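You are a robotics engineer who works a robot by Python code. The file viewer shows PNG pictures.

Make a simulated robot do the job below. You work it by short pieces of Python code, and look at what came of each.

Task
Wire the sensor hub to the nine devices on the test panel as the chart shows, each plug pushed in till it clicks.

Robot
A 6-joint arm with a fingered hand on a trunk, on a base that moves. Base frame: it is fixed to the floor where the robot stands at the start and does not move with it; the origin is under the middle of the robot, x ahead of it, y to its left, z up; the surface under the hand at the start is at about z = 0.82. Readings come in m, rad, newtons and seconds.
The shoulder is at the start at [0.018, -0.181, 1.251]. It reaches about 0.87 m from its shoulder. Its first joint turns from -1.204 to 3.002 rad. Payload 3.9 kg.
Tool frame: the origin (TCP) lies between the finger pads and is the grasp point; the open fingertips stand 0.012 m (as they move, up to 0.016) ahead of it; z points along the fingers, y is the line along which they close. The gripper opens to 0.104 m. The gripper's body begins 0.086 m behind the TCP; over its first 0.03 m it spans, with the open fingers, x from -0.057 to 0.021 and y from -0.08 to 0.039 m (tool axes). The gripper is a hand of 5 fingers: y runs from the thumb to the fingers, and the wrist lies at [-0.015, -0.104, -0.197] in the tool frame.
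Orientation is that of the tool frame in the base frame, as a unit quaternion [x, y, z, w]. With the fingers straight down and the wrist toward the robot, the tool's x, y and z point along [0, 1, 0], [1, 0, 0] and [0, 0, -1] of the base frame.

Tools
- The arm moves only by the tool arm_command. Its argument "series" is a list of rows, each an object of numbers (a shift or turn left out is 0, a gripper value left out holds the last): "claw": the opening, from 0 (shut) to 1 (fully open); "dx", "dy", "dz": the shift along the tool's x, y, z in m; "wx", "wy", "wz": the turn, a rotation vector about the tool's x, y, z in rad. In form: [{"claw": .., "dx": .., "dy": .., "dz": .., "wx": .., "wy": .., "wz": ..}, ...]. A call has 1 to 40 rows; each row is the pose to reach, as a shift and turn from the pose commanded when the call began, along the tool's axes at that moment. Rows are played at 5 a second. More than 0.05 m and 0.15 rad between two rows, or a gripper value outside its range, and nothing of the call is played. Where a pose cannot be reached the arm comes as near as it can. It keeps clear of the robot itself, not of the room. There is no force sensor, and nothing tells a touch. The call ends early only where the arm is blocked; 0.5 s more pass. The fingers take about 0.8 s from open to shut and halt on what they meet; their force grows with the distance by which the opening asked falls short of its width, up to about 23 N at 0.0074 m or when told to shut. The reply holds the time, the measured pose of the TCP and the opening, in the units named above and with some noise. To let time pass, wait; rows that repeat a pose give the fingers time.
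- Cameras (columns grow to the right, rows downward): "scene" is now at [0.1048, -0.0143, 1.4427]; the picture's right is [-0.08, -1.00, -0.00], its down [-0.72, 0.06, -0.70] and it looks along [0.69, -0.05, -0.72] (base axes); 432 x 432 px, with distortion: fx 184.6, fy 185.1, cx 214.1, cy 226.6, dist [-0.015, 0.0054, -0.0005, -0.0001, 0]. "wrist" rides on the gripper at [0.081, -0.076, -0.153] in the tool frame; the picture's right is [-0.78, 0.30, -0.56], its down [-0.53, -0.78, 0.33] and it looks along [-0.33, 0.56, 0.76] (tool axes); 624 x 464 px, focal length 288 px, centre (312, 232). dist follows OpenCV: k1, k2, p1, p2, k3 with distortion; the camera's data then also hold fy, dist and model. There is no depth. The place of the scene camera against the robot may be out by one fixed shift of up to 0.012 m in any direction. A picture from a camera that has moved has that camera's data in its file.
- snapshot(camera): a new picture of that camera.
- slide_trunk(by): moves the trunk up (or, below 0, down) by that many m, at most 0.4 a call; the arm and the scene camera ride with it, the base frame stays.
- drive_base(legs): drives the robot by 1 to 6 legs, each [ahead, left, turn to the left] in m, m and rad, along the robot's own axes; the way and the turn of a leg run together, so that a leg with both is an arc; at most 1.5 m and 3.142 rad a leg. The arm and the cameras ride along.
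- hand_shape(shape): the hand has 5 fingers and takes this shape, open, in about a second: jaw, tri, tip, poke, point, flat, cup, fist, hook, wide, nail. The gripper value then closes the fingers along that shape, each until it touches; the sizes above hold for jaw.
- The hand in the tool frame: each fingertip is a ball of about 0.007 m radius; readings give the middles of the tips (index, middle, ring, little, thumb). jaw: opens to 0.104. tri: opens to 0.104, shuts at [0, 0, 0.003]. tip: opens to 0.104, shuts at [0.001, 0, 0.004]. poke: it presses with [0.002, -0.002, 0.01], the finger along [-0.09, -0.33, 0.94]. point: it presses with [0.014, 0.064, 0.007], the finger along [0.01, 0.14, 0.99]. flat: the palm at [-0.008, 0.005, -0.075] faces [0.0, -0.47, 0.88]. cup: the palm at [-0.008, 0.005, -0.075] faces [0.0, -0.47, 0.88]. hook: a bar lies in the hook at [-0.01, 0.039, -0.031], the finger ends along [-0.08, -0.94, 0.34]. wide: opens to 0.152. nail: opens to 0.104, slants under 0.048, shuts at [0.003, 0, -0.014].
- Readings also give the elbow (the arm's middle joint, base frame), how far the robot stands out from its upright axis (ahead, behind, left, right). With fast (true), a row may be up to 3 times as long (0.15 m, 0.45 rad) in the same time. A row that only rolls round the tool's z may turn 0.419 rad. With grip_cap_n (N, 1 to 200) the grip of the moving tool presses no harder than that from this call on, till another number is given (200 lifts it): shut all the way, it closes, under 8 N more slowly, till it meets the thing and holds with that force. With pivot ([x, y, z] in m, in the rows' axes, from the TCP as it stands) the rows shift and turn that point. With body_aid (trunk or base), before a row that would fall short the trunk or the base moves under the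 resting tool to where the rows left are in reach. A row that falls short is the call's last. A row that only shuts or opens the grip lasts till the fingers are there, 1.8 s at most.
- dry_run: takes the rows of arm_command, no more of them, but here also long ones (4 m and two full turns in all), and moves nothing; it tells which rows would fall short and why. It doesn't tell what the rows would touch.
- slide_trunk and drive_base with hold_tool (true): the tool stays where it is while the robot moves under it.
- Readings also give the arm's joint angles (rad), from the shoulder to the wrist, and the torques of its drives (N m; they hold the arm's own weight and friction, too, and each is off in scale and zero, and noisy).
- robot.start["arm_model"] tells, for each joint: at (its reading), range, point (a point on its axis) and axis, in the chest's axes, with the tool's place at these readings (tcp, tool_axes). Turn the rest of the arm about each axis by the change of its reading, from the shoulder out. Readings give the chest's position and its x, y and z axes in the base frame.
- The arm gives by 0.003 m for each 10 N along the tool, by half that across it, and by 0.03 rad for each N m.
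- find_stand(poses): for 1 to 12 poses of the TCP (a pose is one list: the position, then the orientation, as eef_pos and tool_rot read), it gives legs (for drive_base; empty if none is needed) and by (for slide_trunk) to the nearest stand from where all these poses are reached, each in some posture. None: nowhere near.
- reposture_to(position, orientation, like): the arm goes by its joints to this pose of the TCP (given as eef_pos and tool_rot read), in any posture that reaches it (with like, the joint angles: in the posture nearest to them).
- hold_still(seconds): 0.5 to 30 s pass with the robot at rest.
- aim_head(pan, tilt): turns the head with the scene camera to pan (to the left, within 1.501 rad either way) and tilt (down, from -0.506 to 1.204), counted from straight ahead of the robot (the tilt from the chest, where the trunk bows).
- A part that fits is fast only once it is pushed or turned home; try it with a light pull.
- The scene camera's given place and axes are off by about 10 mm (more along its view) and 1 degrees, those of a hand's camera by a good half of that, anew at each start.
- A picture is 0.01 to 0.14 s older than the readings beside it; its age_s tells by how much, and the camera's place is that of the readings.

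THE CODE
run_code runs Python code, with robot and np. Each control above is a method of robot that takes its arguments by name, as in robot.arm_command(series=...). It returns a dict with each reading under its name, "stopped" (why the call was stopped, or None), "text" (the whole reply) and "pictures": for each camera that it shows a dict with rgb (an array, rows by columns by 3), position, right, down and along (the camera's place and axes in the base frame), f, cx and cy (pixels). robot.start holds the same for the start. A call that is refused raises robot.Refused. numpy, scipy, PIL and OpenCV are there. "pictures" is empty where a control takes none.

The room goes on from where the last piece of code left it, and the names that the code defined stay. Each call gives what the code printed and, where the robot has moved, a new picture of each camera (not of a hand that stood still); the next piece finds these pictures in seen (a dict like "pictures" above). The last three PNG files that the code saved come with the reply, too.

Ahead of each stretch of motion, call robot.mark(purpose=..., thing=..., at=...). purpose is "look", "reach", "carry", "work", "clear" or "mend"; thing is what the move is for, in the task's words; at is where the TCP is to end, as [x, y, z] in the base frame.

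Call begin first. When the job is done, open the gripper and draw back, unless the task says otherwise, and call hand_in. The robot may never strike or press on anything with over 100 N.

Request:
begin()

```text
The code runs in /workdir/runs/start0.
time_s: 0.0
eef_pos: [0.3953, -0.5039, 1.2632]
tool_rot: [0.707, 0.707, 0.0, -0.001]
finger_gap: 0.1035
shape: jaw
fingertips: [[0.0053, 0.0578, 0.0033], [-0.0108, 0.0593, 0.003], [-0.0282, 0.0584, 0.0001], [-0.0437, 0.057, -0.0187], [0.0005, -0.0594, 0.0018]]
joint angles: [0.689, 1.578, 0.0, 1.864, 1.578, -1.583, 0.291]
joint torques: [7.47, 12.35, -0.46, -0.15, -0.81, 0.67, 0.12]
elbow: [0.04, -0.5123, 1.2688]
trunk travel left (down, up): [-0.354, 0.103]
robot x, y, heading: [-0.0031, 0.0002, 0.001]
stands out: [0.471, 0.284, 0.284, 0.577]
chest position: [-0.022, -0.0049, 1.2504]
chest axes: [[0.9996, 0.0001, -0.0294], [0.0, 1.0, 0.0042], [0.0294, -0.0042, 0.9996]]
head pan, tilt: [-0.08, 0.771]
at 0 s; pictures: scene, wrist
```

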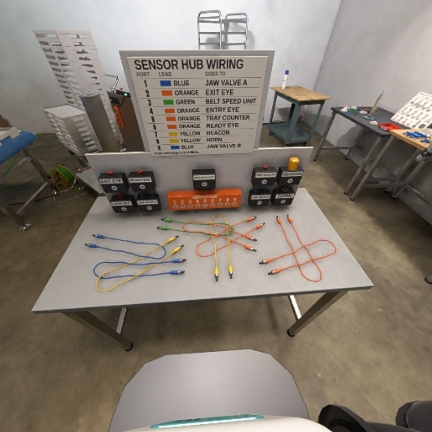

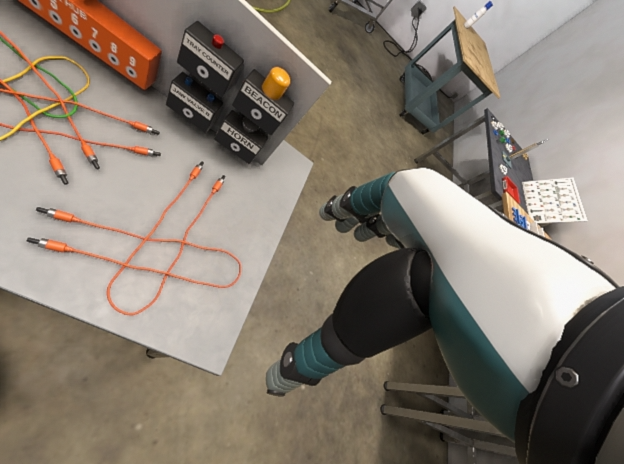

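```python
from PIL import Image
import cv2, json
print(robot.start.keys())
for k,v in robot.start.items():
    if k!='pictures': print(k, v)
for k,v in robot.start['pictures'].items():
    print(k, {a:(b if a!='rgb' else b.shape) for a,b in v.items()})
s=robot.start['pictures']['scene']['rgb']
Image.fromarray(s[40:300,70:350]).resize((1400,1300),Image.LANCZOS).save('a.png')
w=robot.start['pictures']['wrist']['rgb']
Image.fromarray(w[0:340,0:340]).resize((1360,1360),Image.LANCZOS).save('b.png')
print([m for m in dir(robot) if not m.startswith('_')])
```

```text
dict_keys(['stopped', 'text', 'time_s', 'eef_pos', 'tool_rot', 'finger_gap', 'shape', 'fingertips', 'joint angles', 'joint torques', 'elbow', 'trunk travel left (down, up)', 'robot x, y, heading', 'stands out', 'chest position', 'chest axes', 'head pan, tilt', 'pictures', 'arm_model'])
stopped None
text time_s: 0.0
eef_pos: [0.3953, -0.5039, 1.2632]
tool_rot: [0.707, 0.707, 0.0, -0.001]
finger_gap: 0.1035
shape: jaw
fingertips: [[0.0053, 0.0578, 0.0033], [-0.0108, 0.0593, 0.003], [-0.0282, 0.0584, 0.0001], [-0.0437, 0.057, -0.0187], [0.0005, -0.0594, 0.0018]]
joint angles: [0.689, 1.578, 0.0, 1.864, 1.578, -1.583, 0.291]
joint torques: [7.47, 12.35, -0.46, -0.15, -0.81, 0.67, 0.12]
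elbow: [0.04, -0.5123, 1.2688]
trunk travel left (down, up): [-0.354, 0.103]
robot x, y, heading: [-0.0031, 0.0002, 0.001]
stands out: [0.471, 0.284, 0.284, 0.577]
chest position: [-0.022, -0.0049, 1.2504]
chest axes: [[0.9996, 0.0001, -0.0294], [0.0, 1.0, 0.0042], [0.0294, -0.0042, 0.9996]]
head pan, tilt: [-0.08, 0.771]
time_s 0.0
eef_pos [0.3953, -0.5039, 1.2632]
tool_rot [0.707, 0.707, 0.0, -0.001]
finger_gap 0.1035
shape jaw
fingertips [[0.0053, 0.0578, 0.0033], [-0.0108, 0.0593, 0.003], [-0.0282, 0.0584, 0.0001], [-0.0437, 0.057, -0.0187], [0.0005, -0.0594, 0.0018]]
joint angles [0.689, 1.578, 0.0, 1.864, 1.578, -1.583, 0.291]
joint torques [7.47, 12.35, -0.46, -0.15, -0.81, 0.67, 0.12]
elbow [0.04, -0.5123, 1.2688]
trunk travel left (down, up) [-0.354, 0.103]
robot x, y, heading [-0.0031, 0.0002, 0.001]
stands out [0.471, 0.284, 0.284, 0.577]
chest position [-0.022, -0.0049, 1.2504]
chest axes [[0.9996, 0.0001, -0.0294], [0.0, 1.0, 0.0042], [0.0294, -0.0042, 0.9996]]
head pan, tilt [-0.08, 0.771]
arm_model {'at': [0.68923, 1.5769, 0.0, 1.86419, 1.5783, -1.58336, 0.29147], 'range': [[-1.15192, 2.96706], [-0.40143, 2.56563], [0.0, 0.0], [0.03491, 2.51327], [-2.86234, 2.86234], [-2.00713, 2.00713], [-3.00197, 3.00197]], 'point': [[0.0397, -0.1063, 0.0015], [0.0397, -0.176, 0.0018], [0.0393, -0.2753, 0.0027], [0.0614, -0.5068, 0.0238], [0.1397, -0.5071, 0.0883], [0.306, -0.5061, 0.2248], [0.3404, -0.5064, 0.1819]], 'axis': [[-0.0001, -1.0, 0.0042], [-0.7716, -0.0026, -0.6361], [0.0, 0.0, 0.0], [-0.6361, 0.0095, 0.7715], [0.7398, 0.2917, 0.6063], [0.224, -0.9565, 0.1868], [0.6251, -0.006, -0.7805]], 'slides': [False, False, False, False, False, False, False], 'tcp': [0.4162, -0.4925, 0.0307], 'tool_axes': [[0.0003, 1.0, -0.0075], [0.9996, -0.0001, 0.0295], [0.0295, -0.0075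, -0.9995]]}
scene {'position': array([ 0.1048, -0.0143,  1.4427]), 'right': array([-0.0804, -0.9968, -0.0019]), 'down': array([-0.7157,  0.059 , -0.6959]), 'along': array([ 0.6937, -0.0546, -0.7182]), 'f': 184.6, 'cx': 214.1, 'cy': 226.6, 'fy': 185.1, 'dist': array([-0.015 ,  0.0054, -0.0005, -0.0001,  0.    ]), 'model': 'radial', 'age_s': 0.113, 'rgb': (432, 432, 3)}
wrist {'position': array([ 0.3177, -0.4228,  1.4144]), 'right': array([ 0.2952, -0.777 ,  0.5559]), 'down': array([-0.777 , -0.5338, -0.3336]), 'along': array([ 0.556 , -0.3335, -0.7614]), 'f': 287.8, 'cx': 312.0, 'cy': 232.0, 'age_s': 0.097, 'rgb': (464, 624, 3)}
['Refused', 'start']
at 0 s; pictures: a.png, b.png
```

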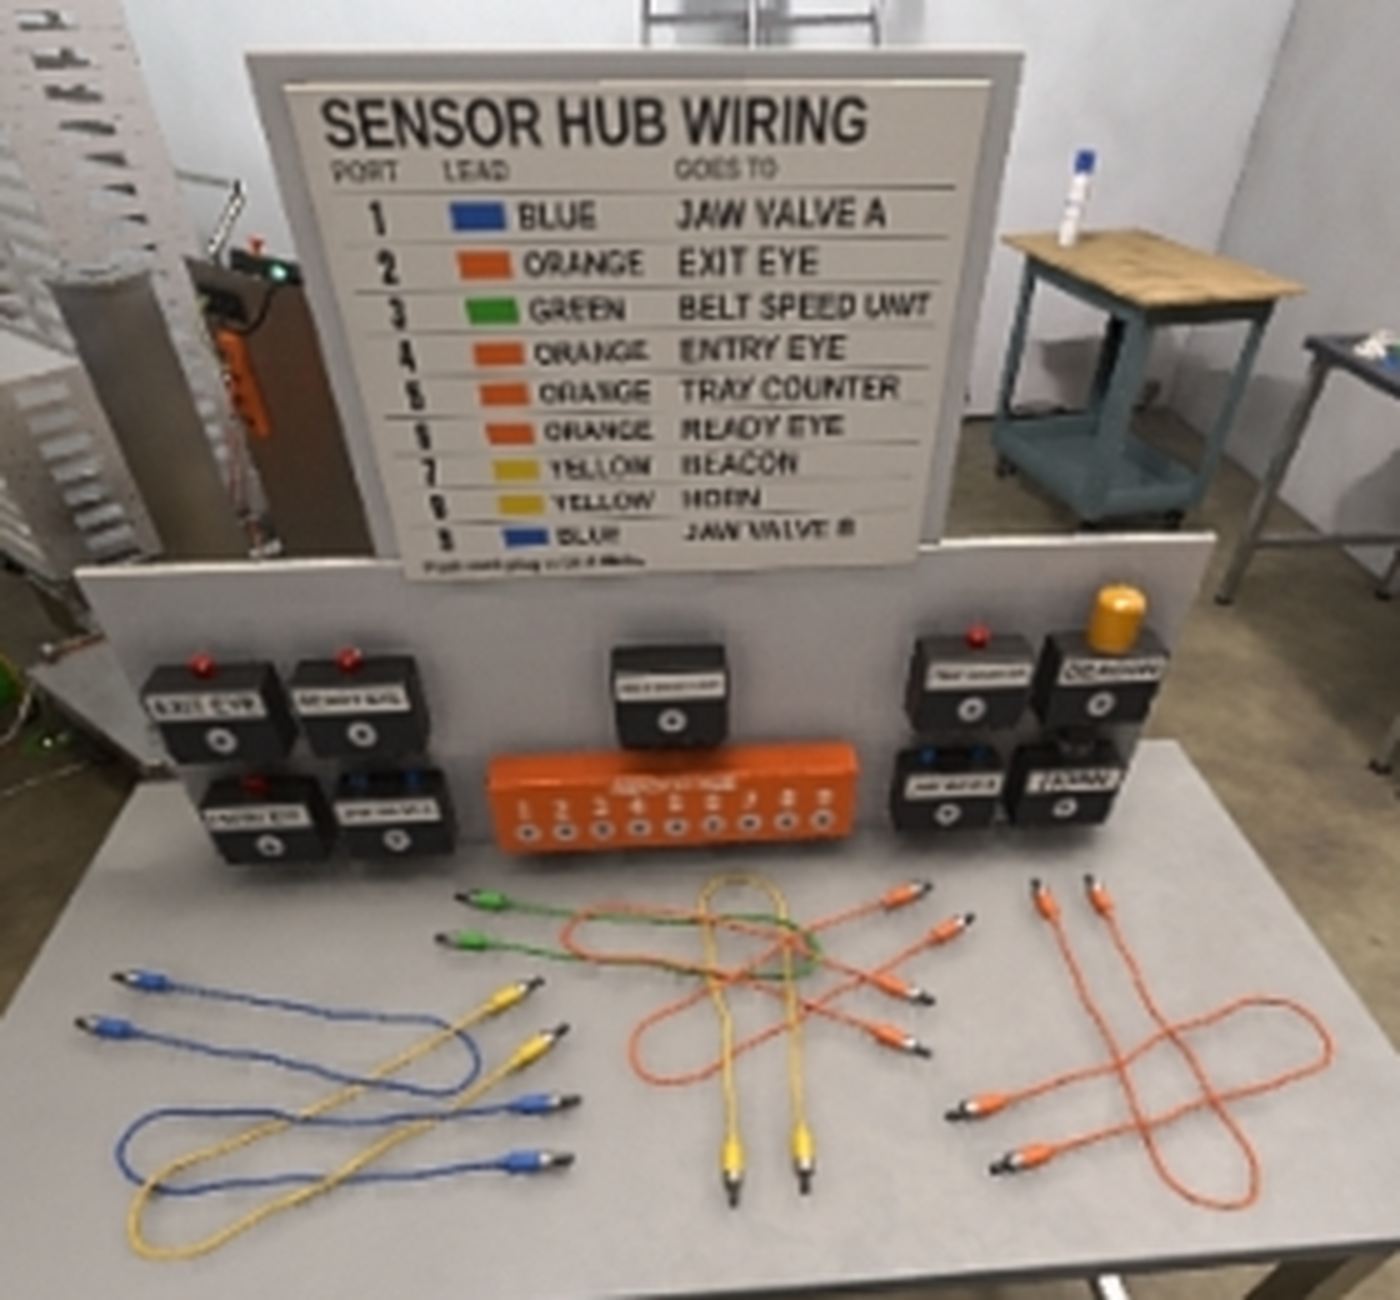

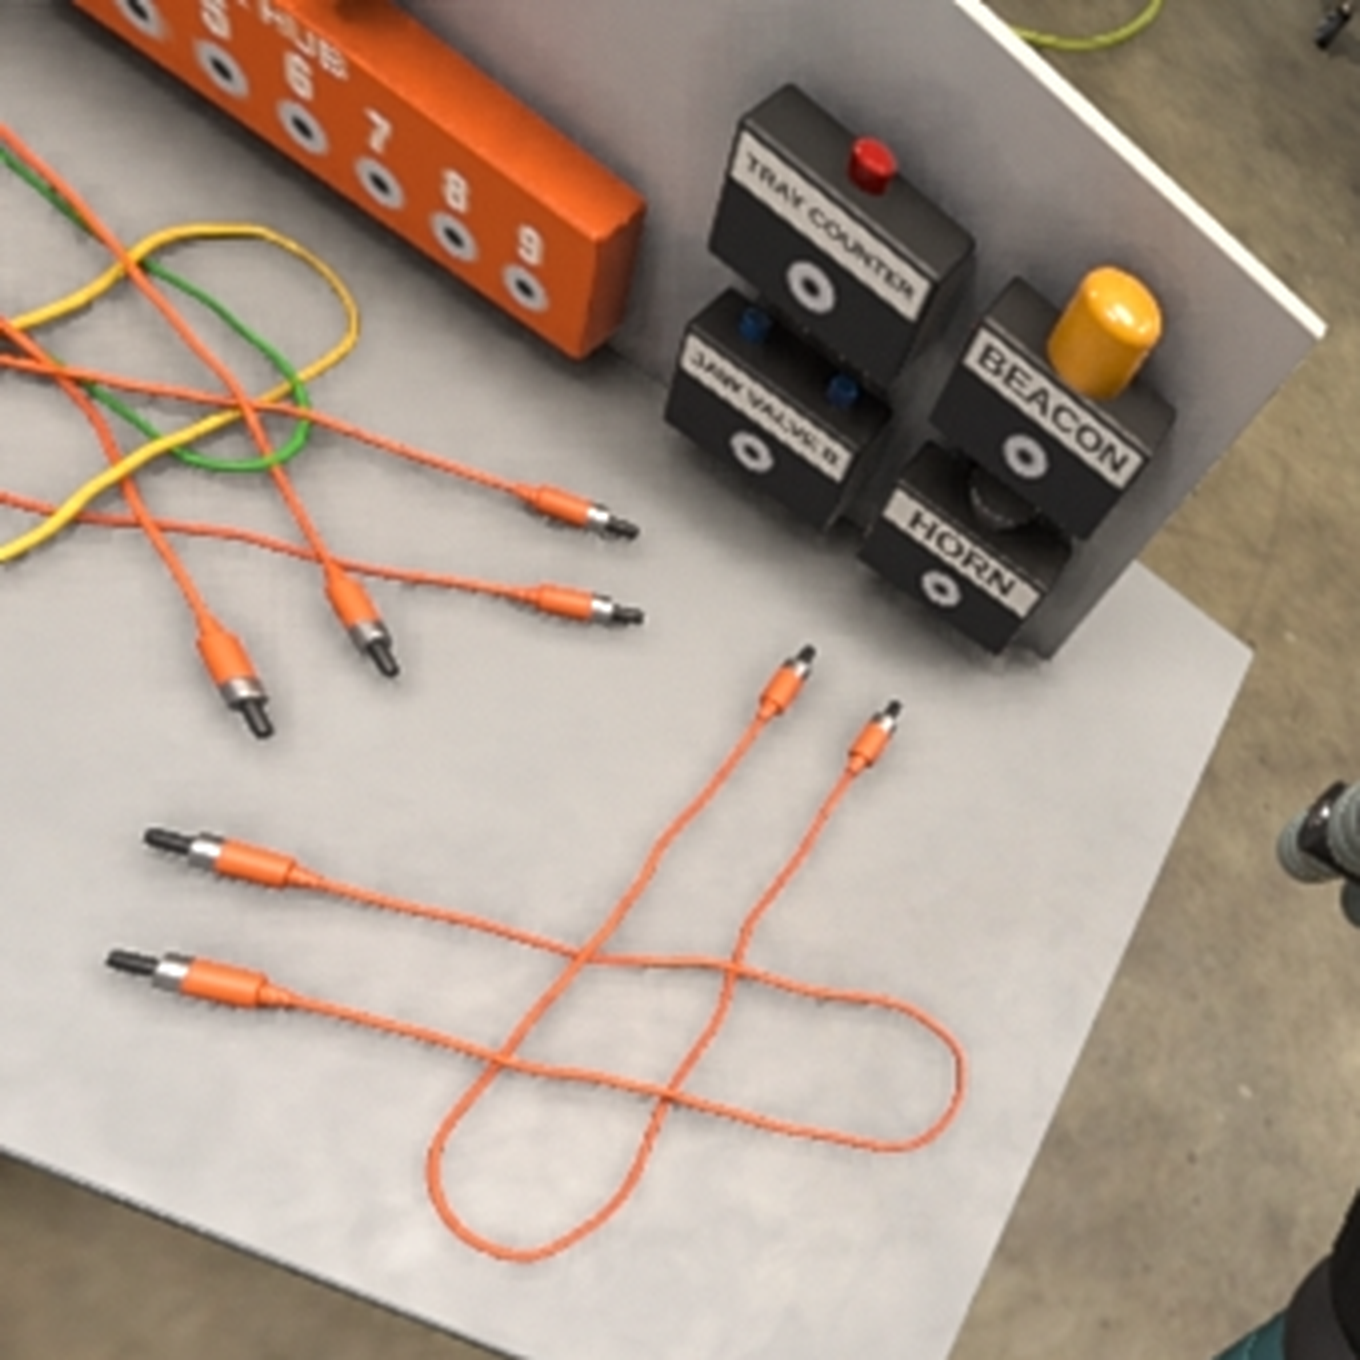

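```python
import time
from scipy.spatial.transform import Rotation as Rot
np.set_printoptions(precision=4, suppress=True, linewidth=160)
def snap(cam, n=1):
    ims=[];P=[]
    for i in range(n):
        r=robot.snapshot(camera=cam); p=r['pictures'][cam]; ims.append(p['rgb'].astype(np.float32)); P.append(p)
    q=dict(p)
    for k in ['position','right','down','along']:
        q[k]=np.mean([x[k] for x in P],0)
    q['rgb']=np.mean(ims,0).round().astype(np.uint8); q['r']=r; q['all']=P
    return q
t0=time.time()
S0=snap('scene',8); W0=snap('wrist',8)
print(time.time()-t0)
print(S0['r']['text'])
for p in W0['all']: print(p['position'],p['along'])
for p in S0['all']: print(p['position'],p['along'])
def crop(p,x0,y0,x1,y1,sc=4,name='a.png',grid=True,step=10):
    im=p['rgb'] if isinstance(p,dict) else p
    c=cv2.resize(im[y0:y1,x0:x1],None,fx=sc,fy=sc,interpolation=cv2.INTER_CUBIC).copy()
    if grid:
        for x in range((x0+step-1)//step*step,x1,step):
            X=int((x-x0+0.5)*sc); cv2.line(c,(X,0),(X,8),(255,0,255),1)
            if x%(2*step)==0: cv2.putText(c,str(x),(X-12,20),0,0.4,(255,0,255),1)
        for y in range((y0+step-1)//step*step,y1,step):
            Y=int((y-y0+0.5)*sc); cv2.line(c,(0,Y),(8,Y),(255,0,255),1)
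            if y%(2*step)==0: cv2.putText(c,str(y),(10,Y+4),0,0.4,(255,0,255),1)
    if name: Image.fromarray(c).save(name)
    return c
crop(S0,80,150,220,300,9,'a.png'); crop(S0,200,150,345,300,9,'b.png')
```

```text
8.328672647476196
taken
[ 0.3177 -0.4228  1.4144] [ 0.556  -0.3335 -0.7614]
[ 0.3177 -0.4228  1.4144] [ 0.556  -0.3335 -0.7614]
[ 0.3177 -0.4228  1.4144] [ 0.556  -0.3335 -0.7614]
[ 0.3177 -0.4228  1.4144] [ 0.556  -0.3335 -0.7614]
[ 0.3177 -0.4228  1.4144] [ 0.556  -0.3335 -0.7614]
[ 0.3177 -0.4228  1.4144] [ 0.556  -0.3335 -0.7614]
[ 0.3177 -0.4228  1.4144] [ 0.556  -0.3335 -0.7614]
[ 0.3177 -0.4228  1.4144] [ 0.556  -0.3335 -0.7614]
[ 0.1048 -0.0143  1.4427] [ 0.6937 -0.0546 -0.7182]
[ 0.1048 -0.0143  1.4427] [ 0.6937 -0.0546 -0.7182]
[ 0.1048 -0.0143  1.4427] [ 0.6937 -0.0546 -0.7182]
[ 0.1048 -0.0143  1.4427] [ 0.6937 -0.0546 -0.7182]
[ 0.1048 -0.0143  1.4427] [ 0.6937 -0.0546 -0.7182]
[ 0.1048 -0.0143  1.4427] [ 0.6937 -0.0546 -0.7182]
[ 0.1048 -0.0143  1.4427] [ 0.6937 -0.0546 -0.7182]
[ 0.1048 -0.0143  1.4427] [ 0.6937 -0.0546 -0.7182]
at 0 s; pictures: a.png, b.png
```

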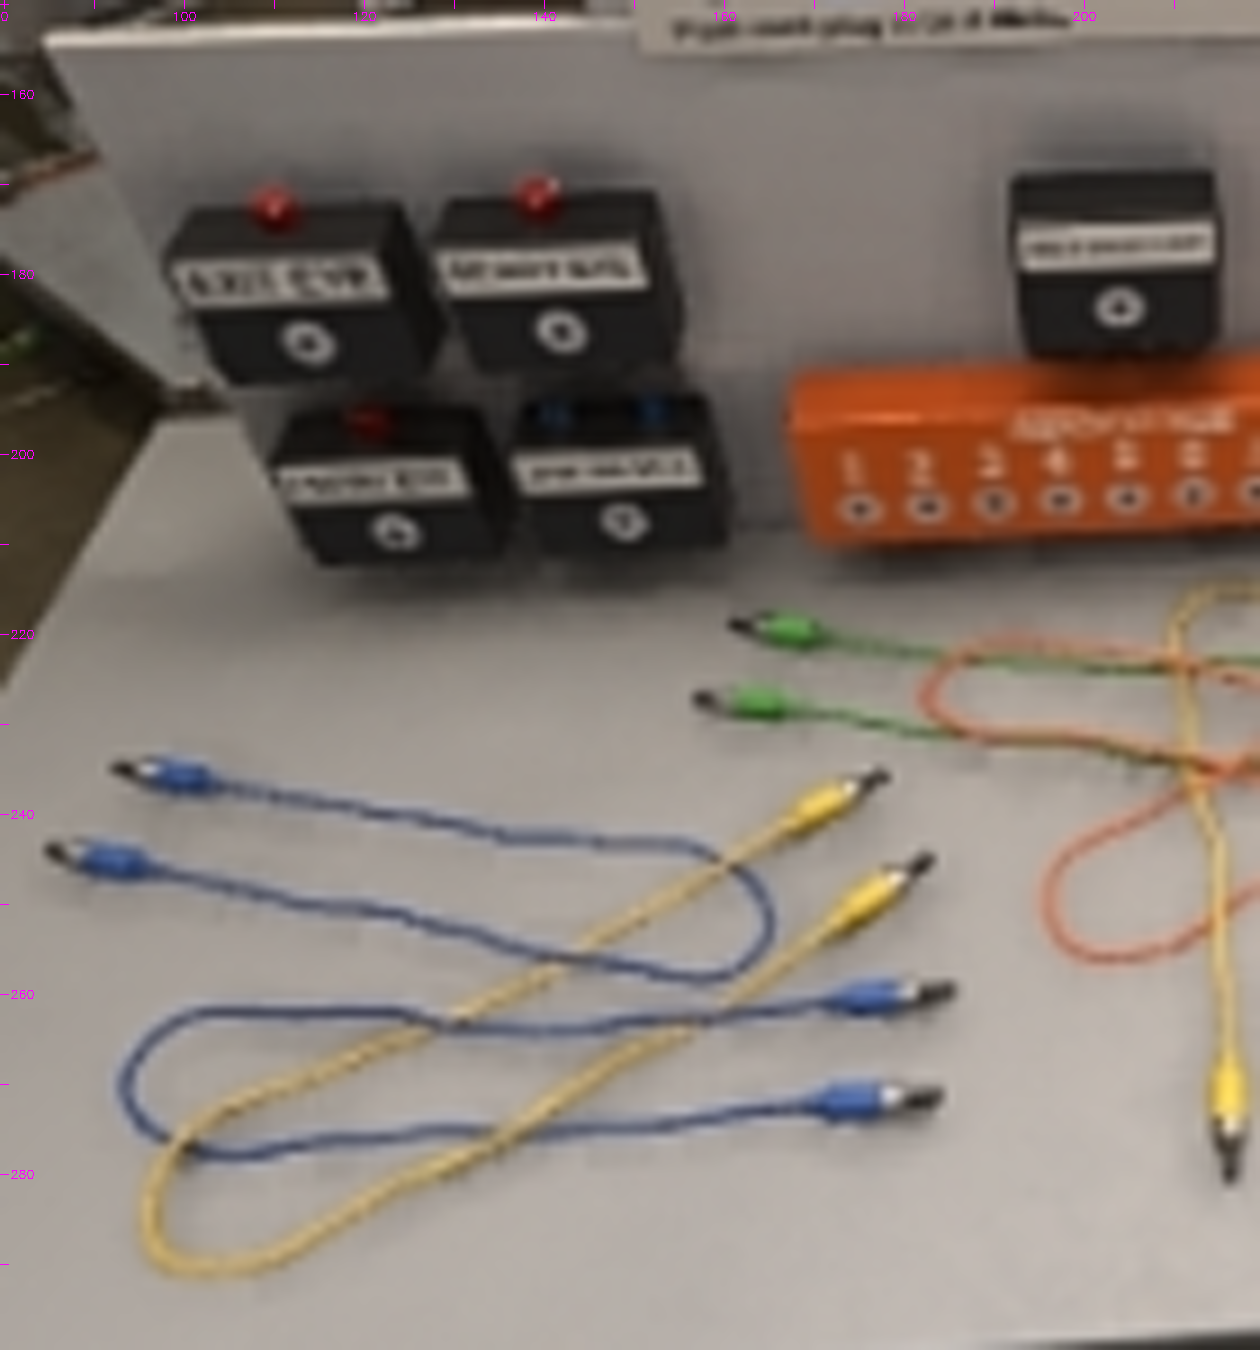

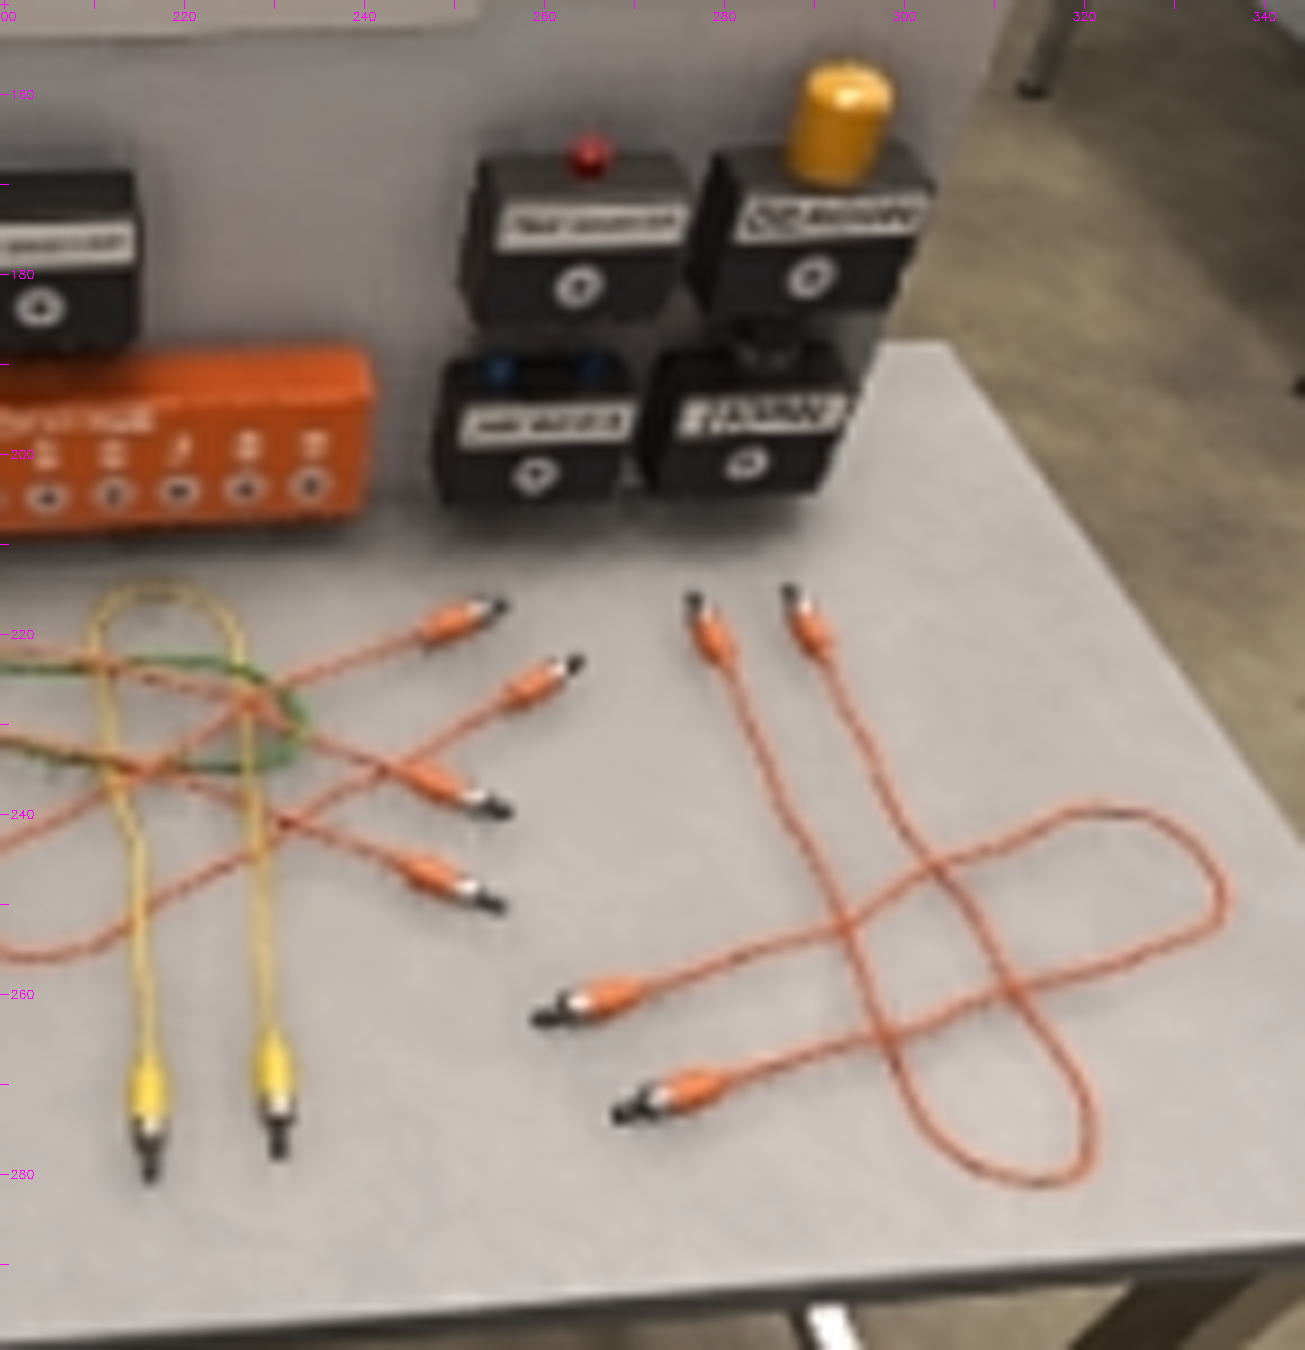

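```python
def camR(p): 
    R=np.array([p['right'],p['down'],p['along']]).T
    u,s,vt=np.linalg.svd(R); return u@vt
def Kof(p): return np.array([[p['f'],0,p['cx']],[0,p.get('fy',p['f']),p['cy']],[0,0,1.]])
def ray(p,uv):
    d=p.get('dist',np.zeros(5))
    n=cv2.undistortPoints(np.array([[uv]],float),Kof(p),np.array(d,float))[0,0]
    v=camR(p)@np.array([n[0],n[1],1]); return v/np.linalg.norm(v)
def proj(p,X):
    X=np.atleast_2d(np.array(X,float)); Xc=(X-p['position'])@camR(p)
    uv,_=cv2.projectPoints(Xc,np.zeros(3),np.zeros(3),Kof(p),np.array(p.get('dist',np.zeros(5)),float))
    return uv.reshape(-1,2).squeeze()
def onz(p,uv,z):
    v=ray(p,uv); return p['position']+v*(z-p['position'][2])/v[2]
def onplane(p,uv,P0,n):
    v=ray(p,uv); return p['position']+v*((np.array(P0)-p['position'])@n)/(v@n)
def tri(obs):
    A=np.zeros((3,3));b=np.zeros(3)
    for p,uv in obs:
        v=ray(p,uv);M=np.eye(3)-np.outer(v,v);A+=M;b+=M@p['position']
    X=np.linalg.solve(A,b)
    return X,[np.round(proj(p,X)-uv,1) for p,uv in obs]
def sb(X,Y): return (200+X/9-.5,150+Y/9-.5)
def sa(X,Y): return (80+X/9-.5,150+Y/9-.5)
def wb(X,Y): return (X/4-.5,Y/4-.5)
pts={'p9':(sb(311,485),wb(525,287)),'p8':(sb(245,489),wb(454,236)),'p7':(sb(179,492),wb(379,184)),'p6':(sb(113,495),wb(302,128)),'p5':(sb(48,498),wb(222,69)),
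'tray':(sb(579,287),wb(811,286)),'beacon':(sb(812,276),wb(1025,456)),'jvb':(sb(535,474),wb(752,452)),'horn':(sb(747,463),wb(940,588)),
'o1tip':(sb(531,1021),wb(146,836)),'o2tip':(sb(612,1116),wb(108,960)),'o3tip':(sb(692,595),wb(811,647)),'o4tip':(sb(787,587),wb(897,702)),
'o5':(sb(508,604),wb(638,532)),'o6':(sb(583,659),wb(643,618)),'o7':(sb(512,812),wb(394,674)),'o8':(sb(505,909),wb(266,736)),'tcorner':(sb(947,342),wb(1253,654))}
for k,(a,b) in pts.items():
    print(k,*tri([(S0,a),(W0,b)]))
```

```text
p9 [ 0.7776 -0.1633  0.8903] [array([0.3, 0.7]), array([ 0.3, -1.9])]
p8 [ 0.7777 -0.1284  0.8899] [array([0.3, 0.7]), array([ 0.3, -2. ])]
p7 [ 0.7768 -0.0938  0.8902] [array([0.3, 0.8]), array([ 0.3, -2.4])]
p6 [ 0.7765 -0.0593  0.8906] [array([0.3, 0.9]), array([ 0.2, -2.5])]
p5 [ 0.7758 -0.0254  0.8916] [array([0.3, 0.8]), array([ 0.2, -2.6])]
tray [ 0.7801 -0.2849  1.003 ] [array([0.1, 0.5]), array([ 0.3, -1.3])]
beacon [ 0.7802 -0.4006  1.0032] [array([0.2, 0.5]), array([ 0.4, -1.2])]
jvb [ 0.7802 -0.2842  0.8877] [array([0.3, 0.7]), array([ 0.4, -1.7])]
horn [ 0.7796 -0.3994  0.8888] [array([0.3, 0.6]), array([ 0.3, -1.4])]
o1tip [ 0.4741 -0.2145  0.8423] [array([0.7, 1.1]), array([ 0.5, -3.1])]
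o2tip [ 0.4275 -0.2366  0.8417] [array([0.9, 1.2]), array([ 0.6, -3.4])]
o3tip [ 0.7247 -0.3618  0.8469] [array([0.3, 0.5]), array([ 0.2, -1.2])]
o4tip [ 0.7275 -0.4148  0.8461] [array([0.3, 0.5]), array([ 0.2, -1.2])]
o5 [ 0.7229 -0.2623  0.8487] [array([0.3, 0.7]), array([ 0.3, -1.7])]
o6 [ 0.6808 -0.2912  0.8475] [array([0.4, 0.7]), array([ 0.3, -1.7])]
o7 [ 0.5857 -0.2324  0.8448] [array([0.5, 0.9]), array([ 0.4, -2.4])]
o8 [ 0.5323 -0.2167  0.8431] [array([0.6, 1. ]), array([ 0.4, -2.6])]
tcorner [ 0.9415 -0.5958  0.8465] [array([0.2, 0.4]), array([ 0.2, -0.8])]
at 0 s; pictures: none, as the robot has not moved
```

```python
AM=robot.start['arm_model']
AT=np.array(AM['at']);PT=np.array(AM['point']);AX=np.array(AM['axis']);RG=np.array(AM['range'])
def rod(a,t):
    a=a/np.linalg.norm(a);K=np.array([[0,-a[2],a[1]],[a[2],0,-a[0]],[-a[1],a[0],0]]);return np.eye(3)+np.sin(t)*K+(1-np.cos(t))*K@K
def orth(R):
    u,s,vt=np.linalg.svd(R); return u@vt
R_T0=orth(np.array(AM['tool_axes']).T); P_T0=np.array(AM['tcp'])
JI=[0,1,3,4,5,6]
def fk(q,full=False):
    R=np.eye(3);t=np.zeros(3);pts=[];axs=[]
    for i in JI:
        pts.append(R@PT[i]+t);axs.append(R@AX[i])
        Ri=rod(AX[i],q[i]-AT[i]); t=R@(PT[i]-Ri@PT[i])+t; R=R@Ri
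    if full: return R@P_T0+t,R@R_T0,np.array(pts),np.array(axs)
    return R@P_T0+t,R@R_T0
st=robot.start
Rc=orth(np.array(st['chest axes']).T);pc=np.array(st['chest position'])
p,R=fk(np.array(st['joint angles']));print(pc+Rc@p,st['eef_pos'])
q=np.zeros(7);print(fk(q,True))
print('wrist in tool',R_T0.T@(PT[5]-P_T0),'axis7',R_T0.T@AX[6], R_T0.T@(PT[6]-P_T0))
crop(S0,0,260,432,432,3,'a.png')
for z in (0.82,0.835):
  print(z,[onz(S0,uv,z) for uv in [(32,310),(374,285),(304.7,187.5),(97,196)]])
Image.fromarray(cv2.resize(W0['rgb'],None,fx=2,fy=2,interpolation=cv2.INTER_CUBIC)).save('b.png')
print(robot.find_stand(poses=[[0.75,0.115,0.87]+list(Rot.from_matrix(np.array([[np.cos(.6),0,np.sin(.6)],[0,-1,0],[np.sin(.6),0,-np.cos(.6)]]).T).as_quat())]))
```

```text
[ 0.3948 -0.4978  1.267 ] [0.3953, -0.5039, 1.2632]
(array([ 0.0047, -0.2264, -0.8522]), array([[ 0.0001,  0.7988, -0.6016],
       [ 1.    , -0.0026, -0.0034],
       [-0.0043, -0.6016, -0.7988]]), array([[ 0.0397, -0.1063,  0.0015],
       [ 0.0397, -0.176 ,  0.0018],
       [ 0.0697, -0.1775, -0.3291],
       [ 0.0398, -0.1778, -0.426 ],
       [ 0.0398, -0.2405, -0.6319],
       [ 0.0399, -0.2407, -0.6868]]), array([[-0.0001, -1.    ,  0.0042],
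       [-1.    ,  0.0001, -0.0002],
       [-0.0001, -1.    ,  0.0043],
       [ 0.0002, -0.0042, -1.    ],
       [-0.0001, -1.    ,  0.0043],
       [ 0.0003, -0.0042, -1.    ]]))
wrist in tool [-0.0151 -0.1044 -0.1972] axis7 [0.     0.6018 0.7986] [-0.0151 -0.0713 -0.1533]
0.82 [array([0.3744, 0.5676, 0.82  ]), array([ 0.3661, -0.6143,  0.82  ]), array([ 0.9826, -0.6223,  0.82  ]), array([0.999, 0.577, 0.82 ])]
0.835 [array([0.3679, 0.5536, 0.835 ]), array([ 0.3598, -0.5999,  0.835 ]), array([ 0.9614, -0.6077,  0.835 ]), array([0.9775, 0.5628, 0.835 ])]
{'stopped': None, 'text': 'legs: [[0.15, 0.3, 0.0]]\nby: 0.0', 'legs': [[0.15, 0.3, 0.0]], 'by': 0.0, 'pictures': {}}
at 0 s; pictures: scene, wrist, a.png, b.png
```

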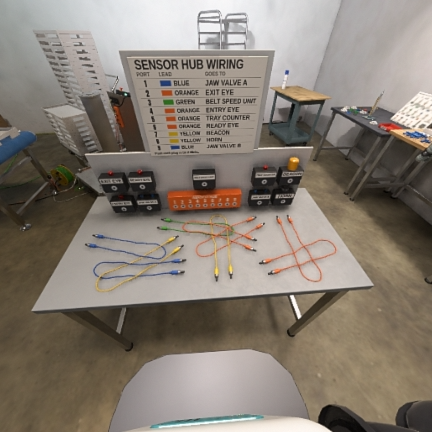

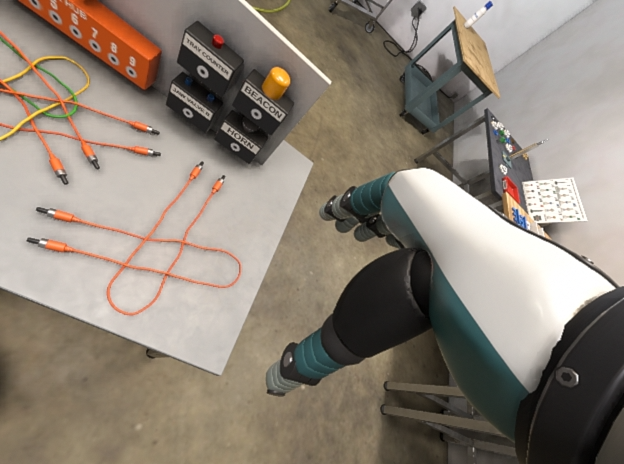

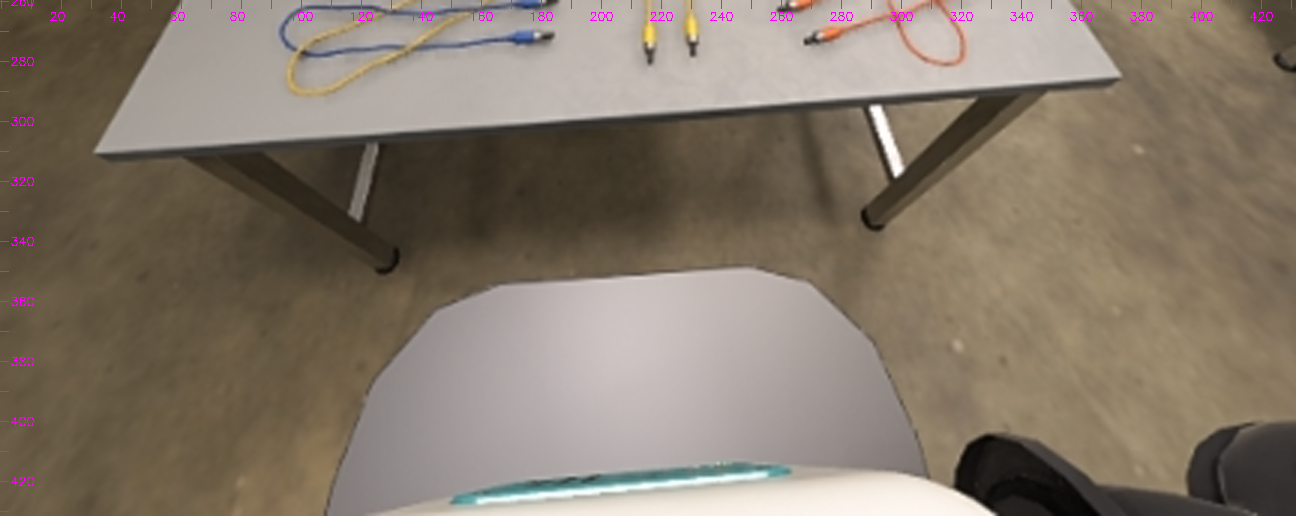

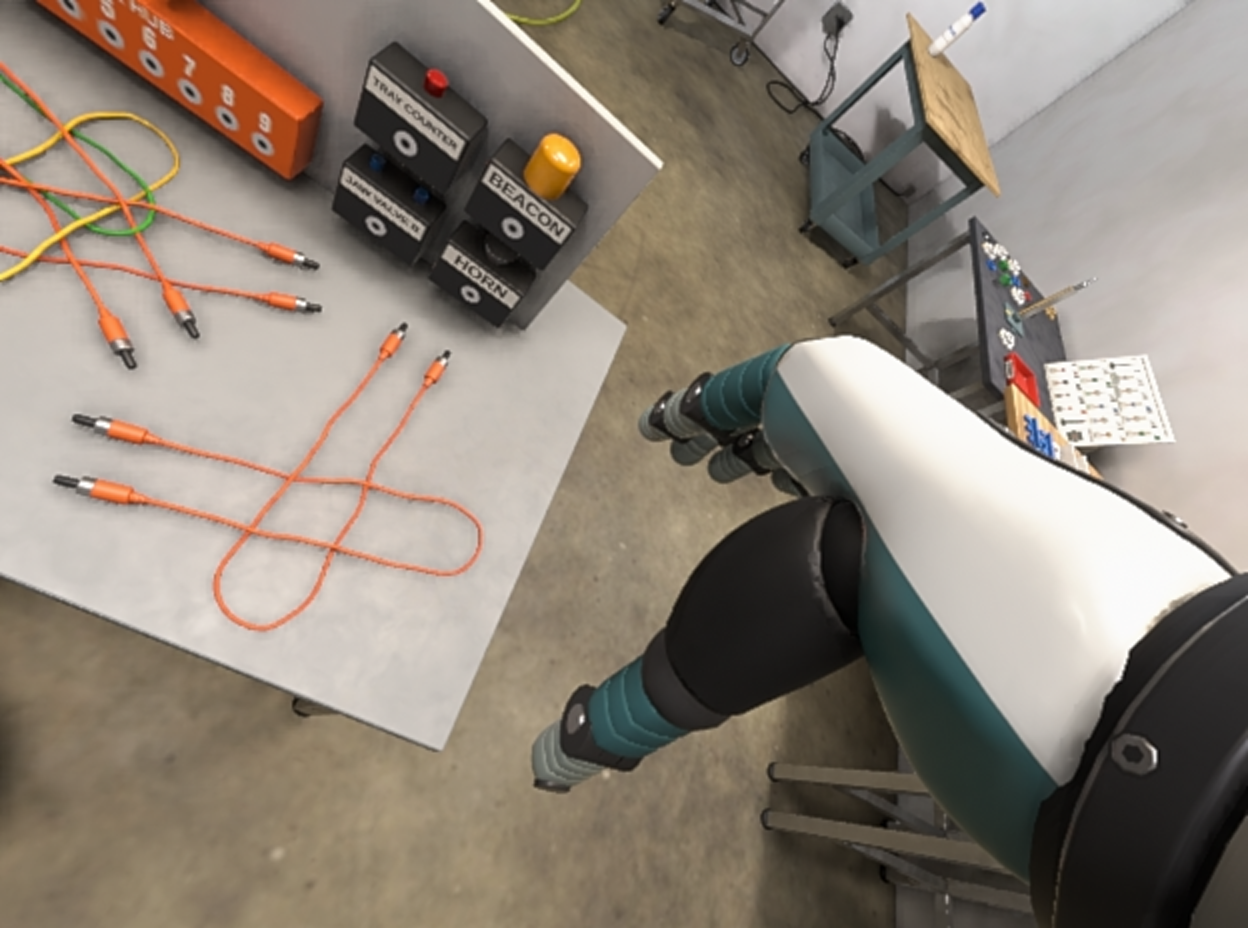

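```python
for h in (0.25,0.35,0.45,0.55):
    print(h,[onz(S0,uv,h)[:2].round(3) for uv in [(109,431),(124,387),(145,363),(166,355),(251,349),(270,354),(291,374),(310,420)]])
print([onz(S0,uv,0.0) for uv in [(129,346),(291,333)]])
zp=0.835
plugs0={'B1a':(sa(112,768),sa(212,781)),'B1b':(sa(46,850),sa(150,866)),'B2a':(sa(956,990),sa(835,1000)),'B2b':(sa(943,1097),sa(818,1104)),
'Y1a':(sa(888,773),sa(790,822)),'Y1b':(sa(933,857),sa(832,922)),'Ga':(sa(730,624),sa(822,634)),'Gb':(sa(694,698),sa(790,708)),
'Y2a':(sb(150,1183),sb(148,1060)),'Y2b':(sb(279,1160),sb(271,1035)),'OCa':(sb(512,812),sb(410,773)),'OCb':(sb(505,909),sb(402,863)),
'ODa':(sb(508,604),sb(422,636)),'ODb':(sb(583,659),sb(508,703)),'OAa':(sb(692,595),sb(722,660)),'OAb':(sb(787,587),sb(822,650)),'OBa':(sb(531,1021),sb(640,992)),'OBb':(sb(612,1116),sb(725,1081))}
for k,(a,b) in plugs0.items():
    A=onz(S0,a,zp);B=onz(S0,b,zp);d=A-B
    print(k,A[:2].round(3),B[:2].round(3),round(np.linalg.norm(d),3),round(np.degrees(np.arctan2(d[1],d[0]))))
for k,a in {'exit':sa(308,343),'ready':sa(562,331),'entry':sa(396,532),'jva':sa(624,522),'belt':sa(1120,307),'p1':sa(860,508),'p5':sa(1127,497),'p9':sb(311,485),'tray':sb(579,287),'horn':sb(747,463)}.items():
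    print(k,onplane(S0,a,[0.79,0,0],np.array([1,0,0.])))
# top view
def topview(p,z,x0=0.33,x1=0.85,y0=-0.62,y1=0.6,res=0.001):
    xs=np.arange(x1,x0,-res);ys=np.arange(y1,y0,-res)
    X,Y=np.meshgrid(xs,ys,indexing='ij');P=np.c_[X.ravel(),Y.ravel(),np.full(X.size,z)]
    Xc=(P-p['position'])@camR(p); x=Xc[:,0]/Xc[:,2];y=Xc[:,1]/Xc[:,2]
    d=p.get('dist',np.zeros(5));r2=x*x+y*y;k=1+d[0]*r2+d[1]*r2*r2
    xd=x*k+2*d[2]*x*y+d[3]*(r2+2*x*x);yd=y*k+d[2]*(r2+2*y*y)+2*d[3]*x*y
    u=p['f']*xd+p['cx'];v=p.get('fy',p['f'])*yd+p['cy'];u[Xc[:,2]<=0.01]=-9
    im=cv2.remap(p['rgb'],u.reshape(X.shape).astype(np.float32),v.reshape(X.shape).astype(np.float32),cv2.INTER_CUBIC)
    g=0.1 if res>=0.0006 else 0.02
    for xx in np.arange(np.ceil(x0/g)*g,x1,g):
        i=int(round((x1-xx)/res));cv2.line(im,(0,i),(10,i),(255,0,255),1);cv2.putText(im,'%.2f'%xx,(12,i+4),0,0.4,(255,0,255),1)
    for yy in np.arange(np.ceil(y0/g)*g,y1,g):
        j=int(round((y1-yy)/res));cv2.line(im,(j,im.shape[0]-10),(j,im.shape[0]),(255,0,255),1);cv2.putText(im,'%.2f'%yy,(j-16,im.shape[0]-14),0,0.4,(255,0,255),1)
    return im
Image.fromarray(topview(S0,0.83)).save('a.png')
crop(W0,0,30,130,150,10,'b.png')
```

```text
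0.25 [array([0.057, 0.453]), array([0.2  , 0.425]), array([0.29 , 0.339]), array([0.317, 0.232]), array([ 0.308, -0.232]), array([ 0.276, -0.33 ]), array([ 0.183, -0.412]), array([ 0.018, -0.437])]
0.35 [array([0.061, 0.413]), array([0.192, 0.388]), array([0.275, 0.309]), array([0.299, 0.211]), array([ 0.291, -0.214]), array([ 0.262, -0.303]), array([ 0.177, -0.379]), array([ 0.025, -0.402])]
0.45 [array([0.065, 0.374]), array([0.184, 0.351]), array([0.259, 0.28 ]), array([0.282, 0.19 ]), array([ 0.274, -0.196]), array([ 0.247, -0.277]), array([ 0.17 , -0.345]), array([ 0.033, -0.366])]
0.55 [array([0.069, 0.335]), array([0.176, 0.314]), array([0.244, 0.25 ]), array([0.264, 0.17 ]), array([ 0.257, -0.177]), array([ 0.233, -0.25 ]), array([ 0.164, -0.312]), array([ 0.04 , -0.331])]
[array([0.4321, 0.5368, 0.    ]), array([ 0.4205, -0.5783,  0.    ])]
B1a [0.686 0.482] [0.673 0.43 ] 0.054 76
B1b [0.635 0.494] [0.621 0.441] 0.054 75
B2a [0.523 0.065] [0.522 0.117] 0.052 -89
B2b [0.47  0.069] [0.471 0.12 ] 0.051 -91
Y1a [0.651 0.101] [0.624 0.146] 0.052 -59
Y1b [0.597 0.077] [0.564 0.121] 0.055 -53
Ga [0.764 0.191] [0.753 0.141] 0.051 77
Gb [0.711 0.202] [0.699 0.153] 0.051 77
Y2a [ 0.422 -0.046] [ 0.478 -0.05 ] 0.056 176
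Y2b [ 0.428 -0.099] [ 0.486 -0.103] 0.058 175
OCa [ 0.599 -0.235] [ 0.627 -0.191] 0.052 -123
OCb [ 0.543 -0.218] [ 0.573 -0.177] 0.051 -126
ODa [ 0.742 -0.268] [ 0.721 -0.217] 0.055 -68
ODb [ 0.698 -0.297] [ 0.67 -0.25] 0.054 -59
OAa [ 0.741 -0.369] [ 0.691 -0.369] 0.05 0
OAb [ 0.743 -0.422] [ 0.694 -0.423] 0.049 1
OBa [ 0.484 -0.215] [ 0.494 -0.266] 0.052 102
OBb [ 0.436 -0.237] [ 0.448 -0.289] 0.053 103
exit [0.79   0.3535 1.0033]
ready [0.79   0.2369 1.0031]
entry [0.79   0.353  0.8885]
jva [0.79   0.2373 0.887 ]
belt [ 0.79   -0.025   1.0017]
p1 [0.79   0.1155 0.888 ]
p5 [ 0.79   -0.0239  0.8859]
p9 [ 0.79   -0.1644  0.8846]
tray [ 0.79   -0.2877  0.9991]
horn [ 0.79   -0.403   0.8841]
at 0 s; pictures: a.png, b.png
```

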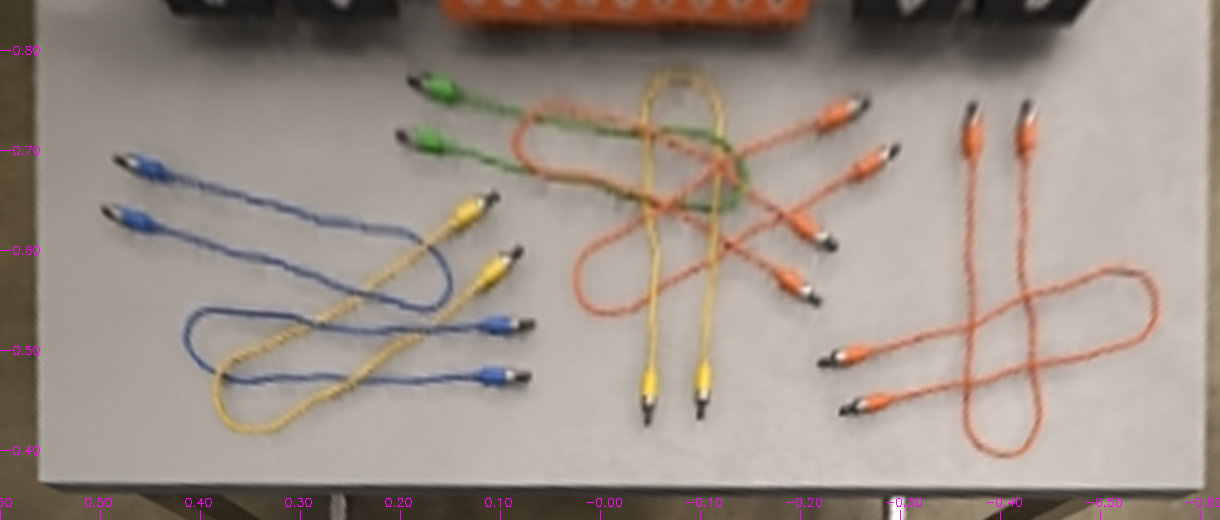

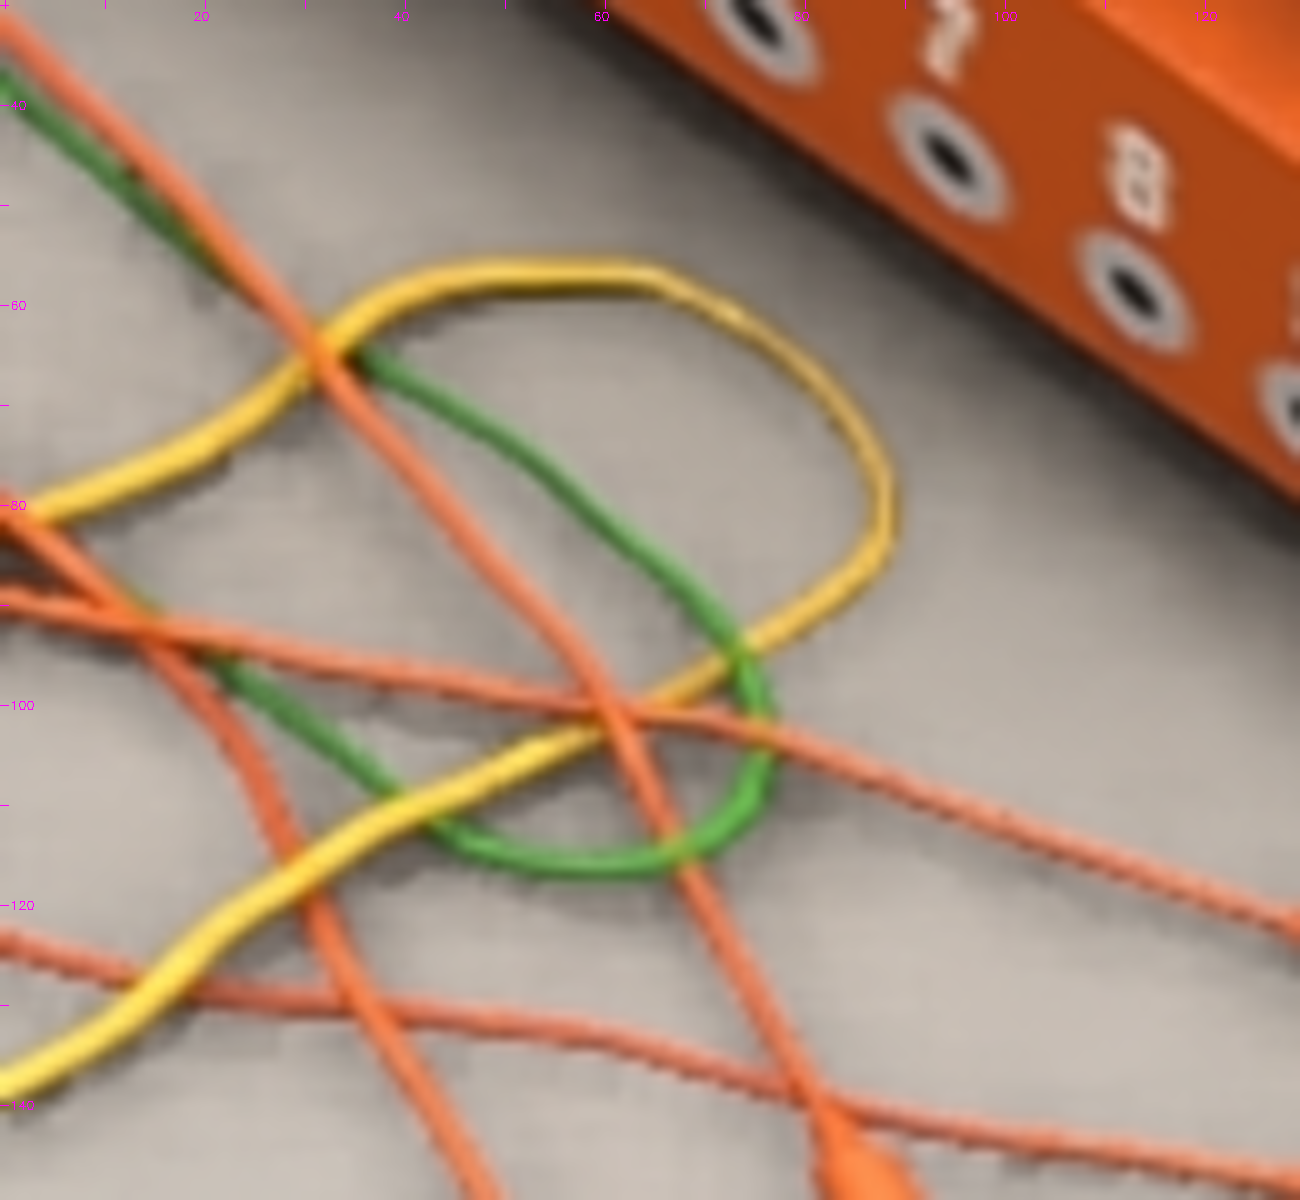

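```python
robot.mark(purpose='reach',thing='blue lead plug',at=[0.63,0.47,0.85])
r=robot.hand_shape(shape='tip');print(r['text'])
r=robot.aim_head(pan=0.35,tilt=0.80);print(r['text'])
S1=snap('scene',4);W1=snap('wrist',3)
print({k:v for k,v in S1.items() if k not in('rgb','r','all')})
crop(S1,0,0,432,432,3,'a.png');crop(W1,230,130,530,430,4,'b.png')
```

```text
time_s: 0.9
eef_pos: [0.3955, -0.5039, 1.2631]
tool_rot: [0.707, 0.707, 0.0, -0.001]
finger_gap: 0.1036
shape: tip
fingertips: [[0.0, 0.0578, 0.0029], [-0.0086, -0.0043, -0.042], [-0.0254, -0.0083, -0.05], [-0.0363, -0.0087, -0.056], [0.0005, -0.0594, 0.0018]]
joint angles: [0.689, 1.576, 0.0, 1.864, 1.578, -1.583, 0.291]
joint torques: [7.05, 12.3, -0.07, -0.68, -0.81, 0.57, 0.06]
elbow: [0.04, -0.5123, 1.2688]
trunk travel left (down, up): [-0.354, 0.103]
robot x, y, heading: [-0.0031, 0.0002, 0.001]
stands out: [0.463, 0.284, 0.284, 0.577]
chest position: [-0.022, -0.0049, 1.2504]
chest axes: [[0.9996, 0.0001, -0.0293], [0.0, 1.0, 0.0042], [0.0293, -0.0042, 0.9996]]
head pan, tilt: [-0.08, 0.771]
time_s: 2.2
eef_pos: [0.3956, -0.5039, 1.263]
tool_rot: [0.707, 0.707, 0.0, -0.001]
finger_gap: 0.1042
shape: tip
fingertips: [[-0.0001, 0.0581, 0.0028], [-0.0089, -0.0039, -0.0471], [-0.0252, -0.0074, -0.0553], [-0.037, -0.0091, -0.0619], [0.0002, -0.0599, 0.0019]]
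joint angles: [0.689, 1.576, 0.0, 1.864, 1.578, -1.583, 0.291]
joint torques: [7.22, 11.5, -0.36, -0.41, -0.86, 0.64, 0.11]
elbow: [0.04, -0.5123, 1.2688]
trunk travel left (down, up): [-0.354, 0.103]
robot x, y, heading: [-0.0031, 0.0002, 0.001]
stands out: [0.463, 0.284, 0.284, 0.577]
chest position: [-0.022, -0.0049, 1.2504]
chest axes: [[0.9996, 0.0001, -0.0294], [0.0, 1.0, 0.0042], [0.0294, -0.0042, 0.9996]]
head pan, tilt: [0.351, 0.799]
{'position': array([0.0972, 0.0281, 1.4404]), 'right': array([ 0.3436, -0.939 , -0.0141]), 'down': array([-0.6929, -0.2434, -0.6787]), 'along': array([ 0.6339,  0.243 , -0.7343]), 'f': 184.6, 'cx': 214.1, 'cy': 226.6, 'fy': 185.1, 'dist': array([-0.015 ,  0.0054, -0.0005, -0.0001,  0.    ]), 'model': 'radial', 'age_s': 0.1}
at 2 s; pictures: scene, wrist, a.png, b.png
```

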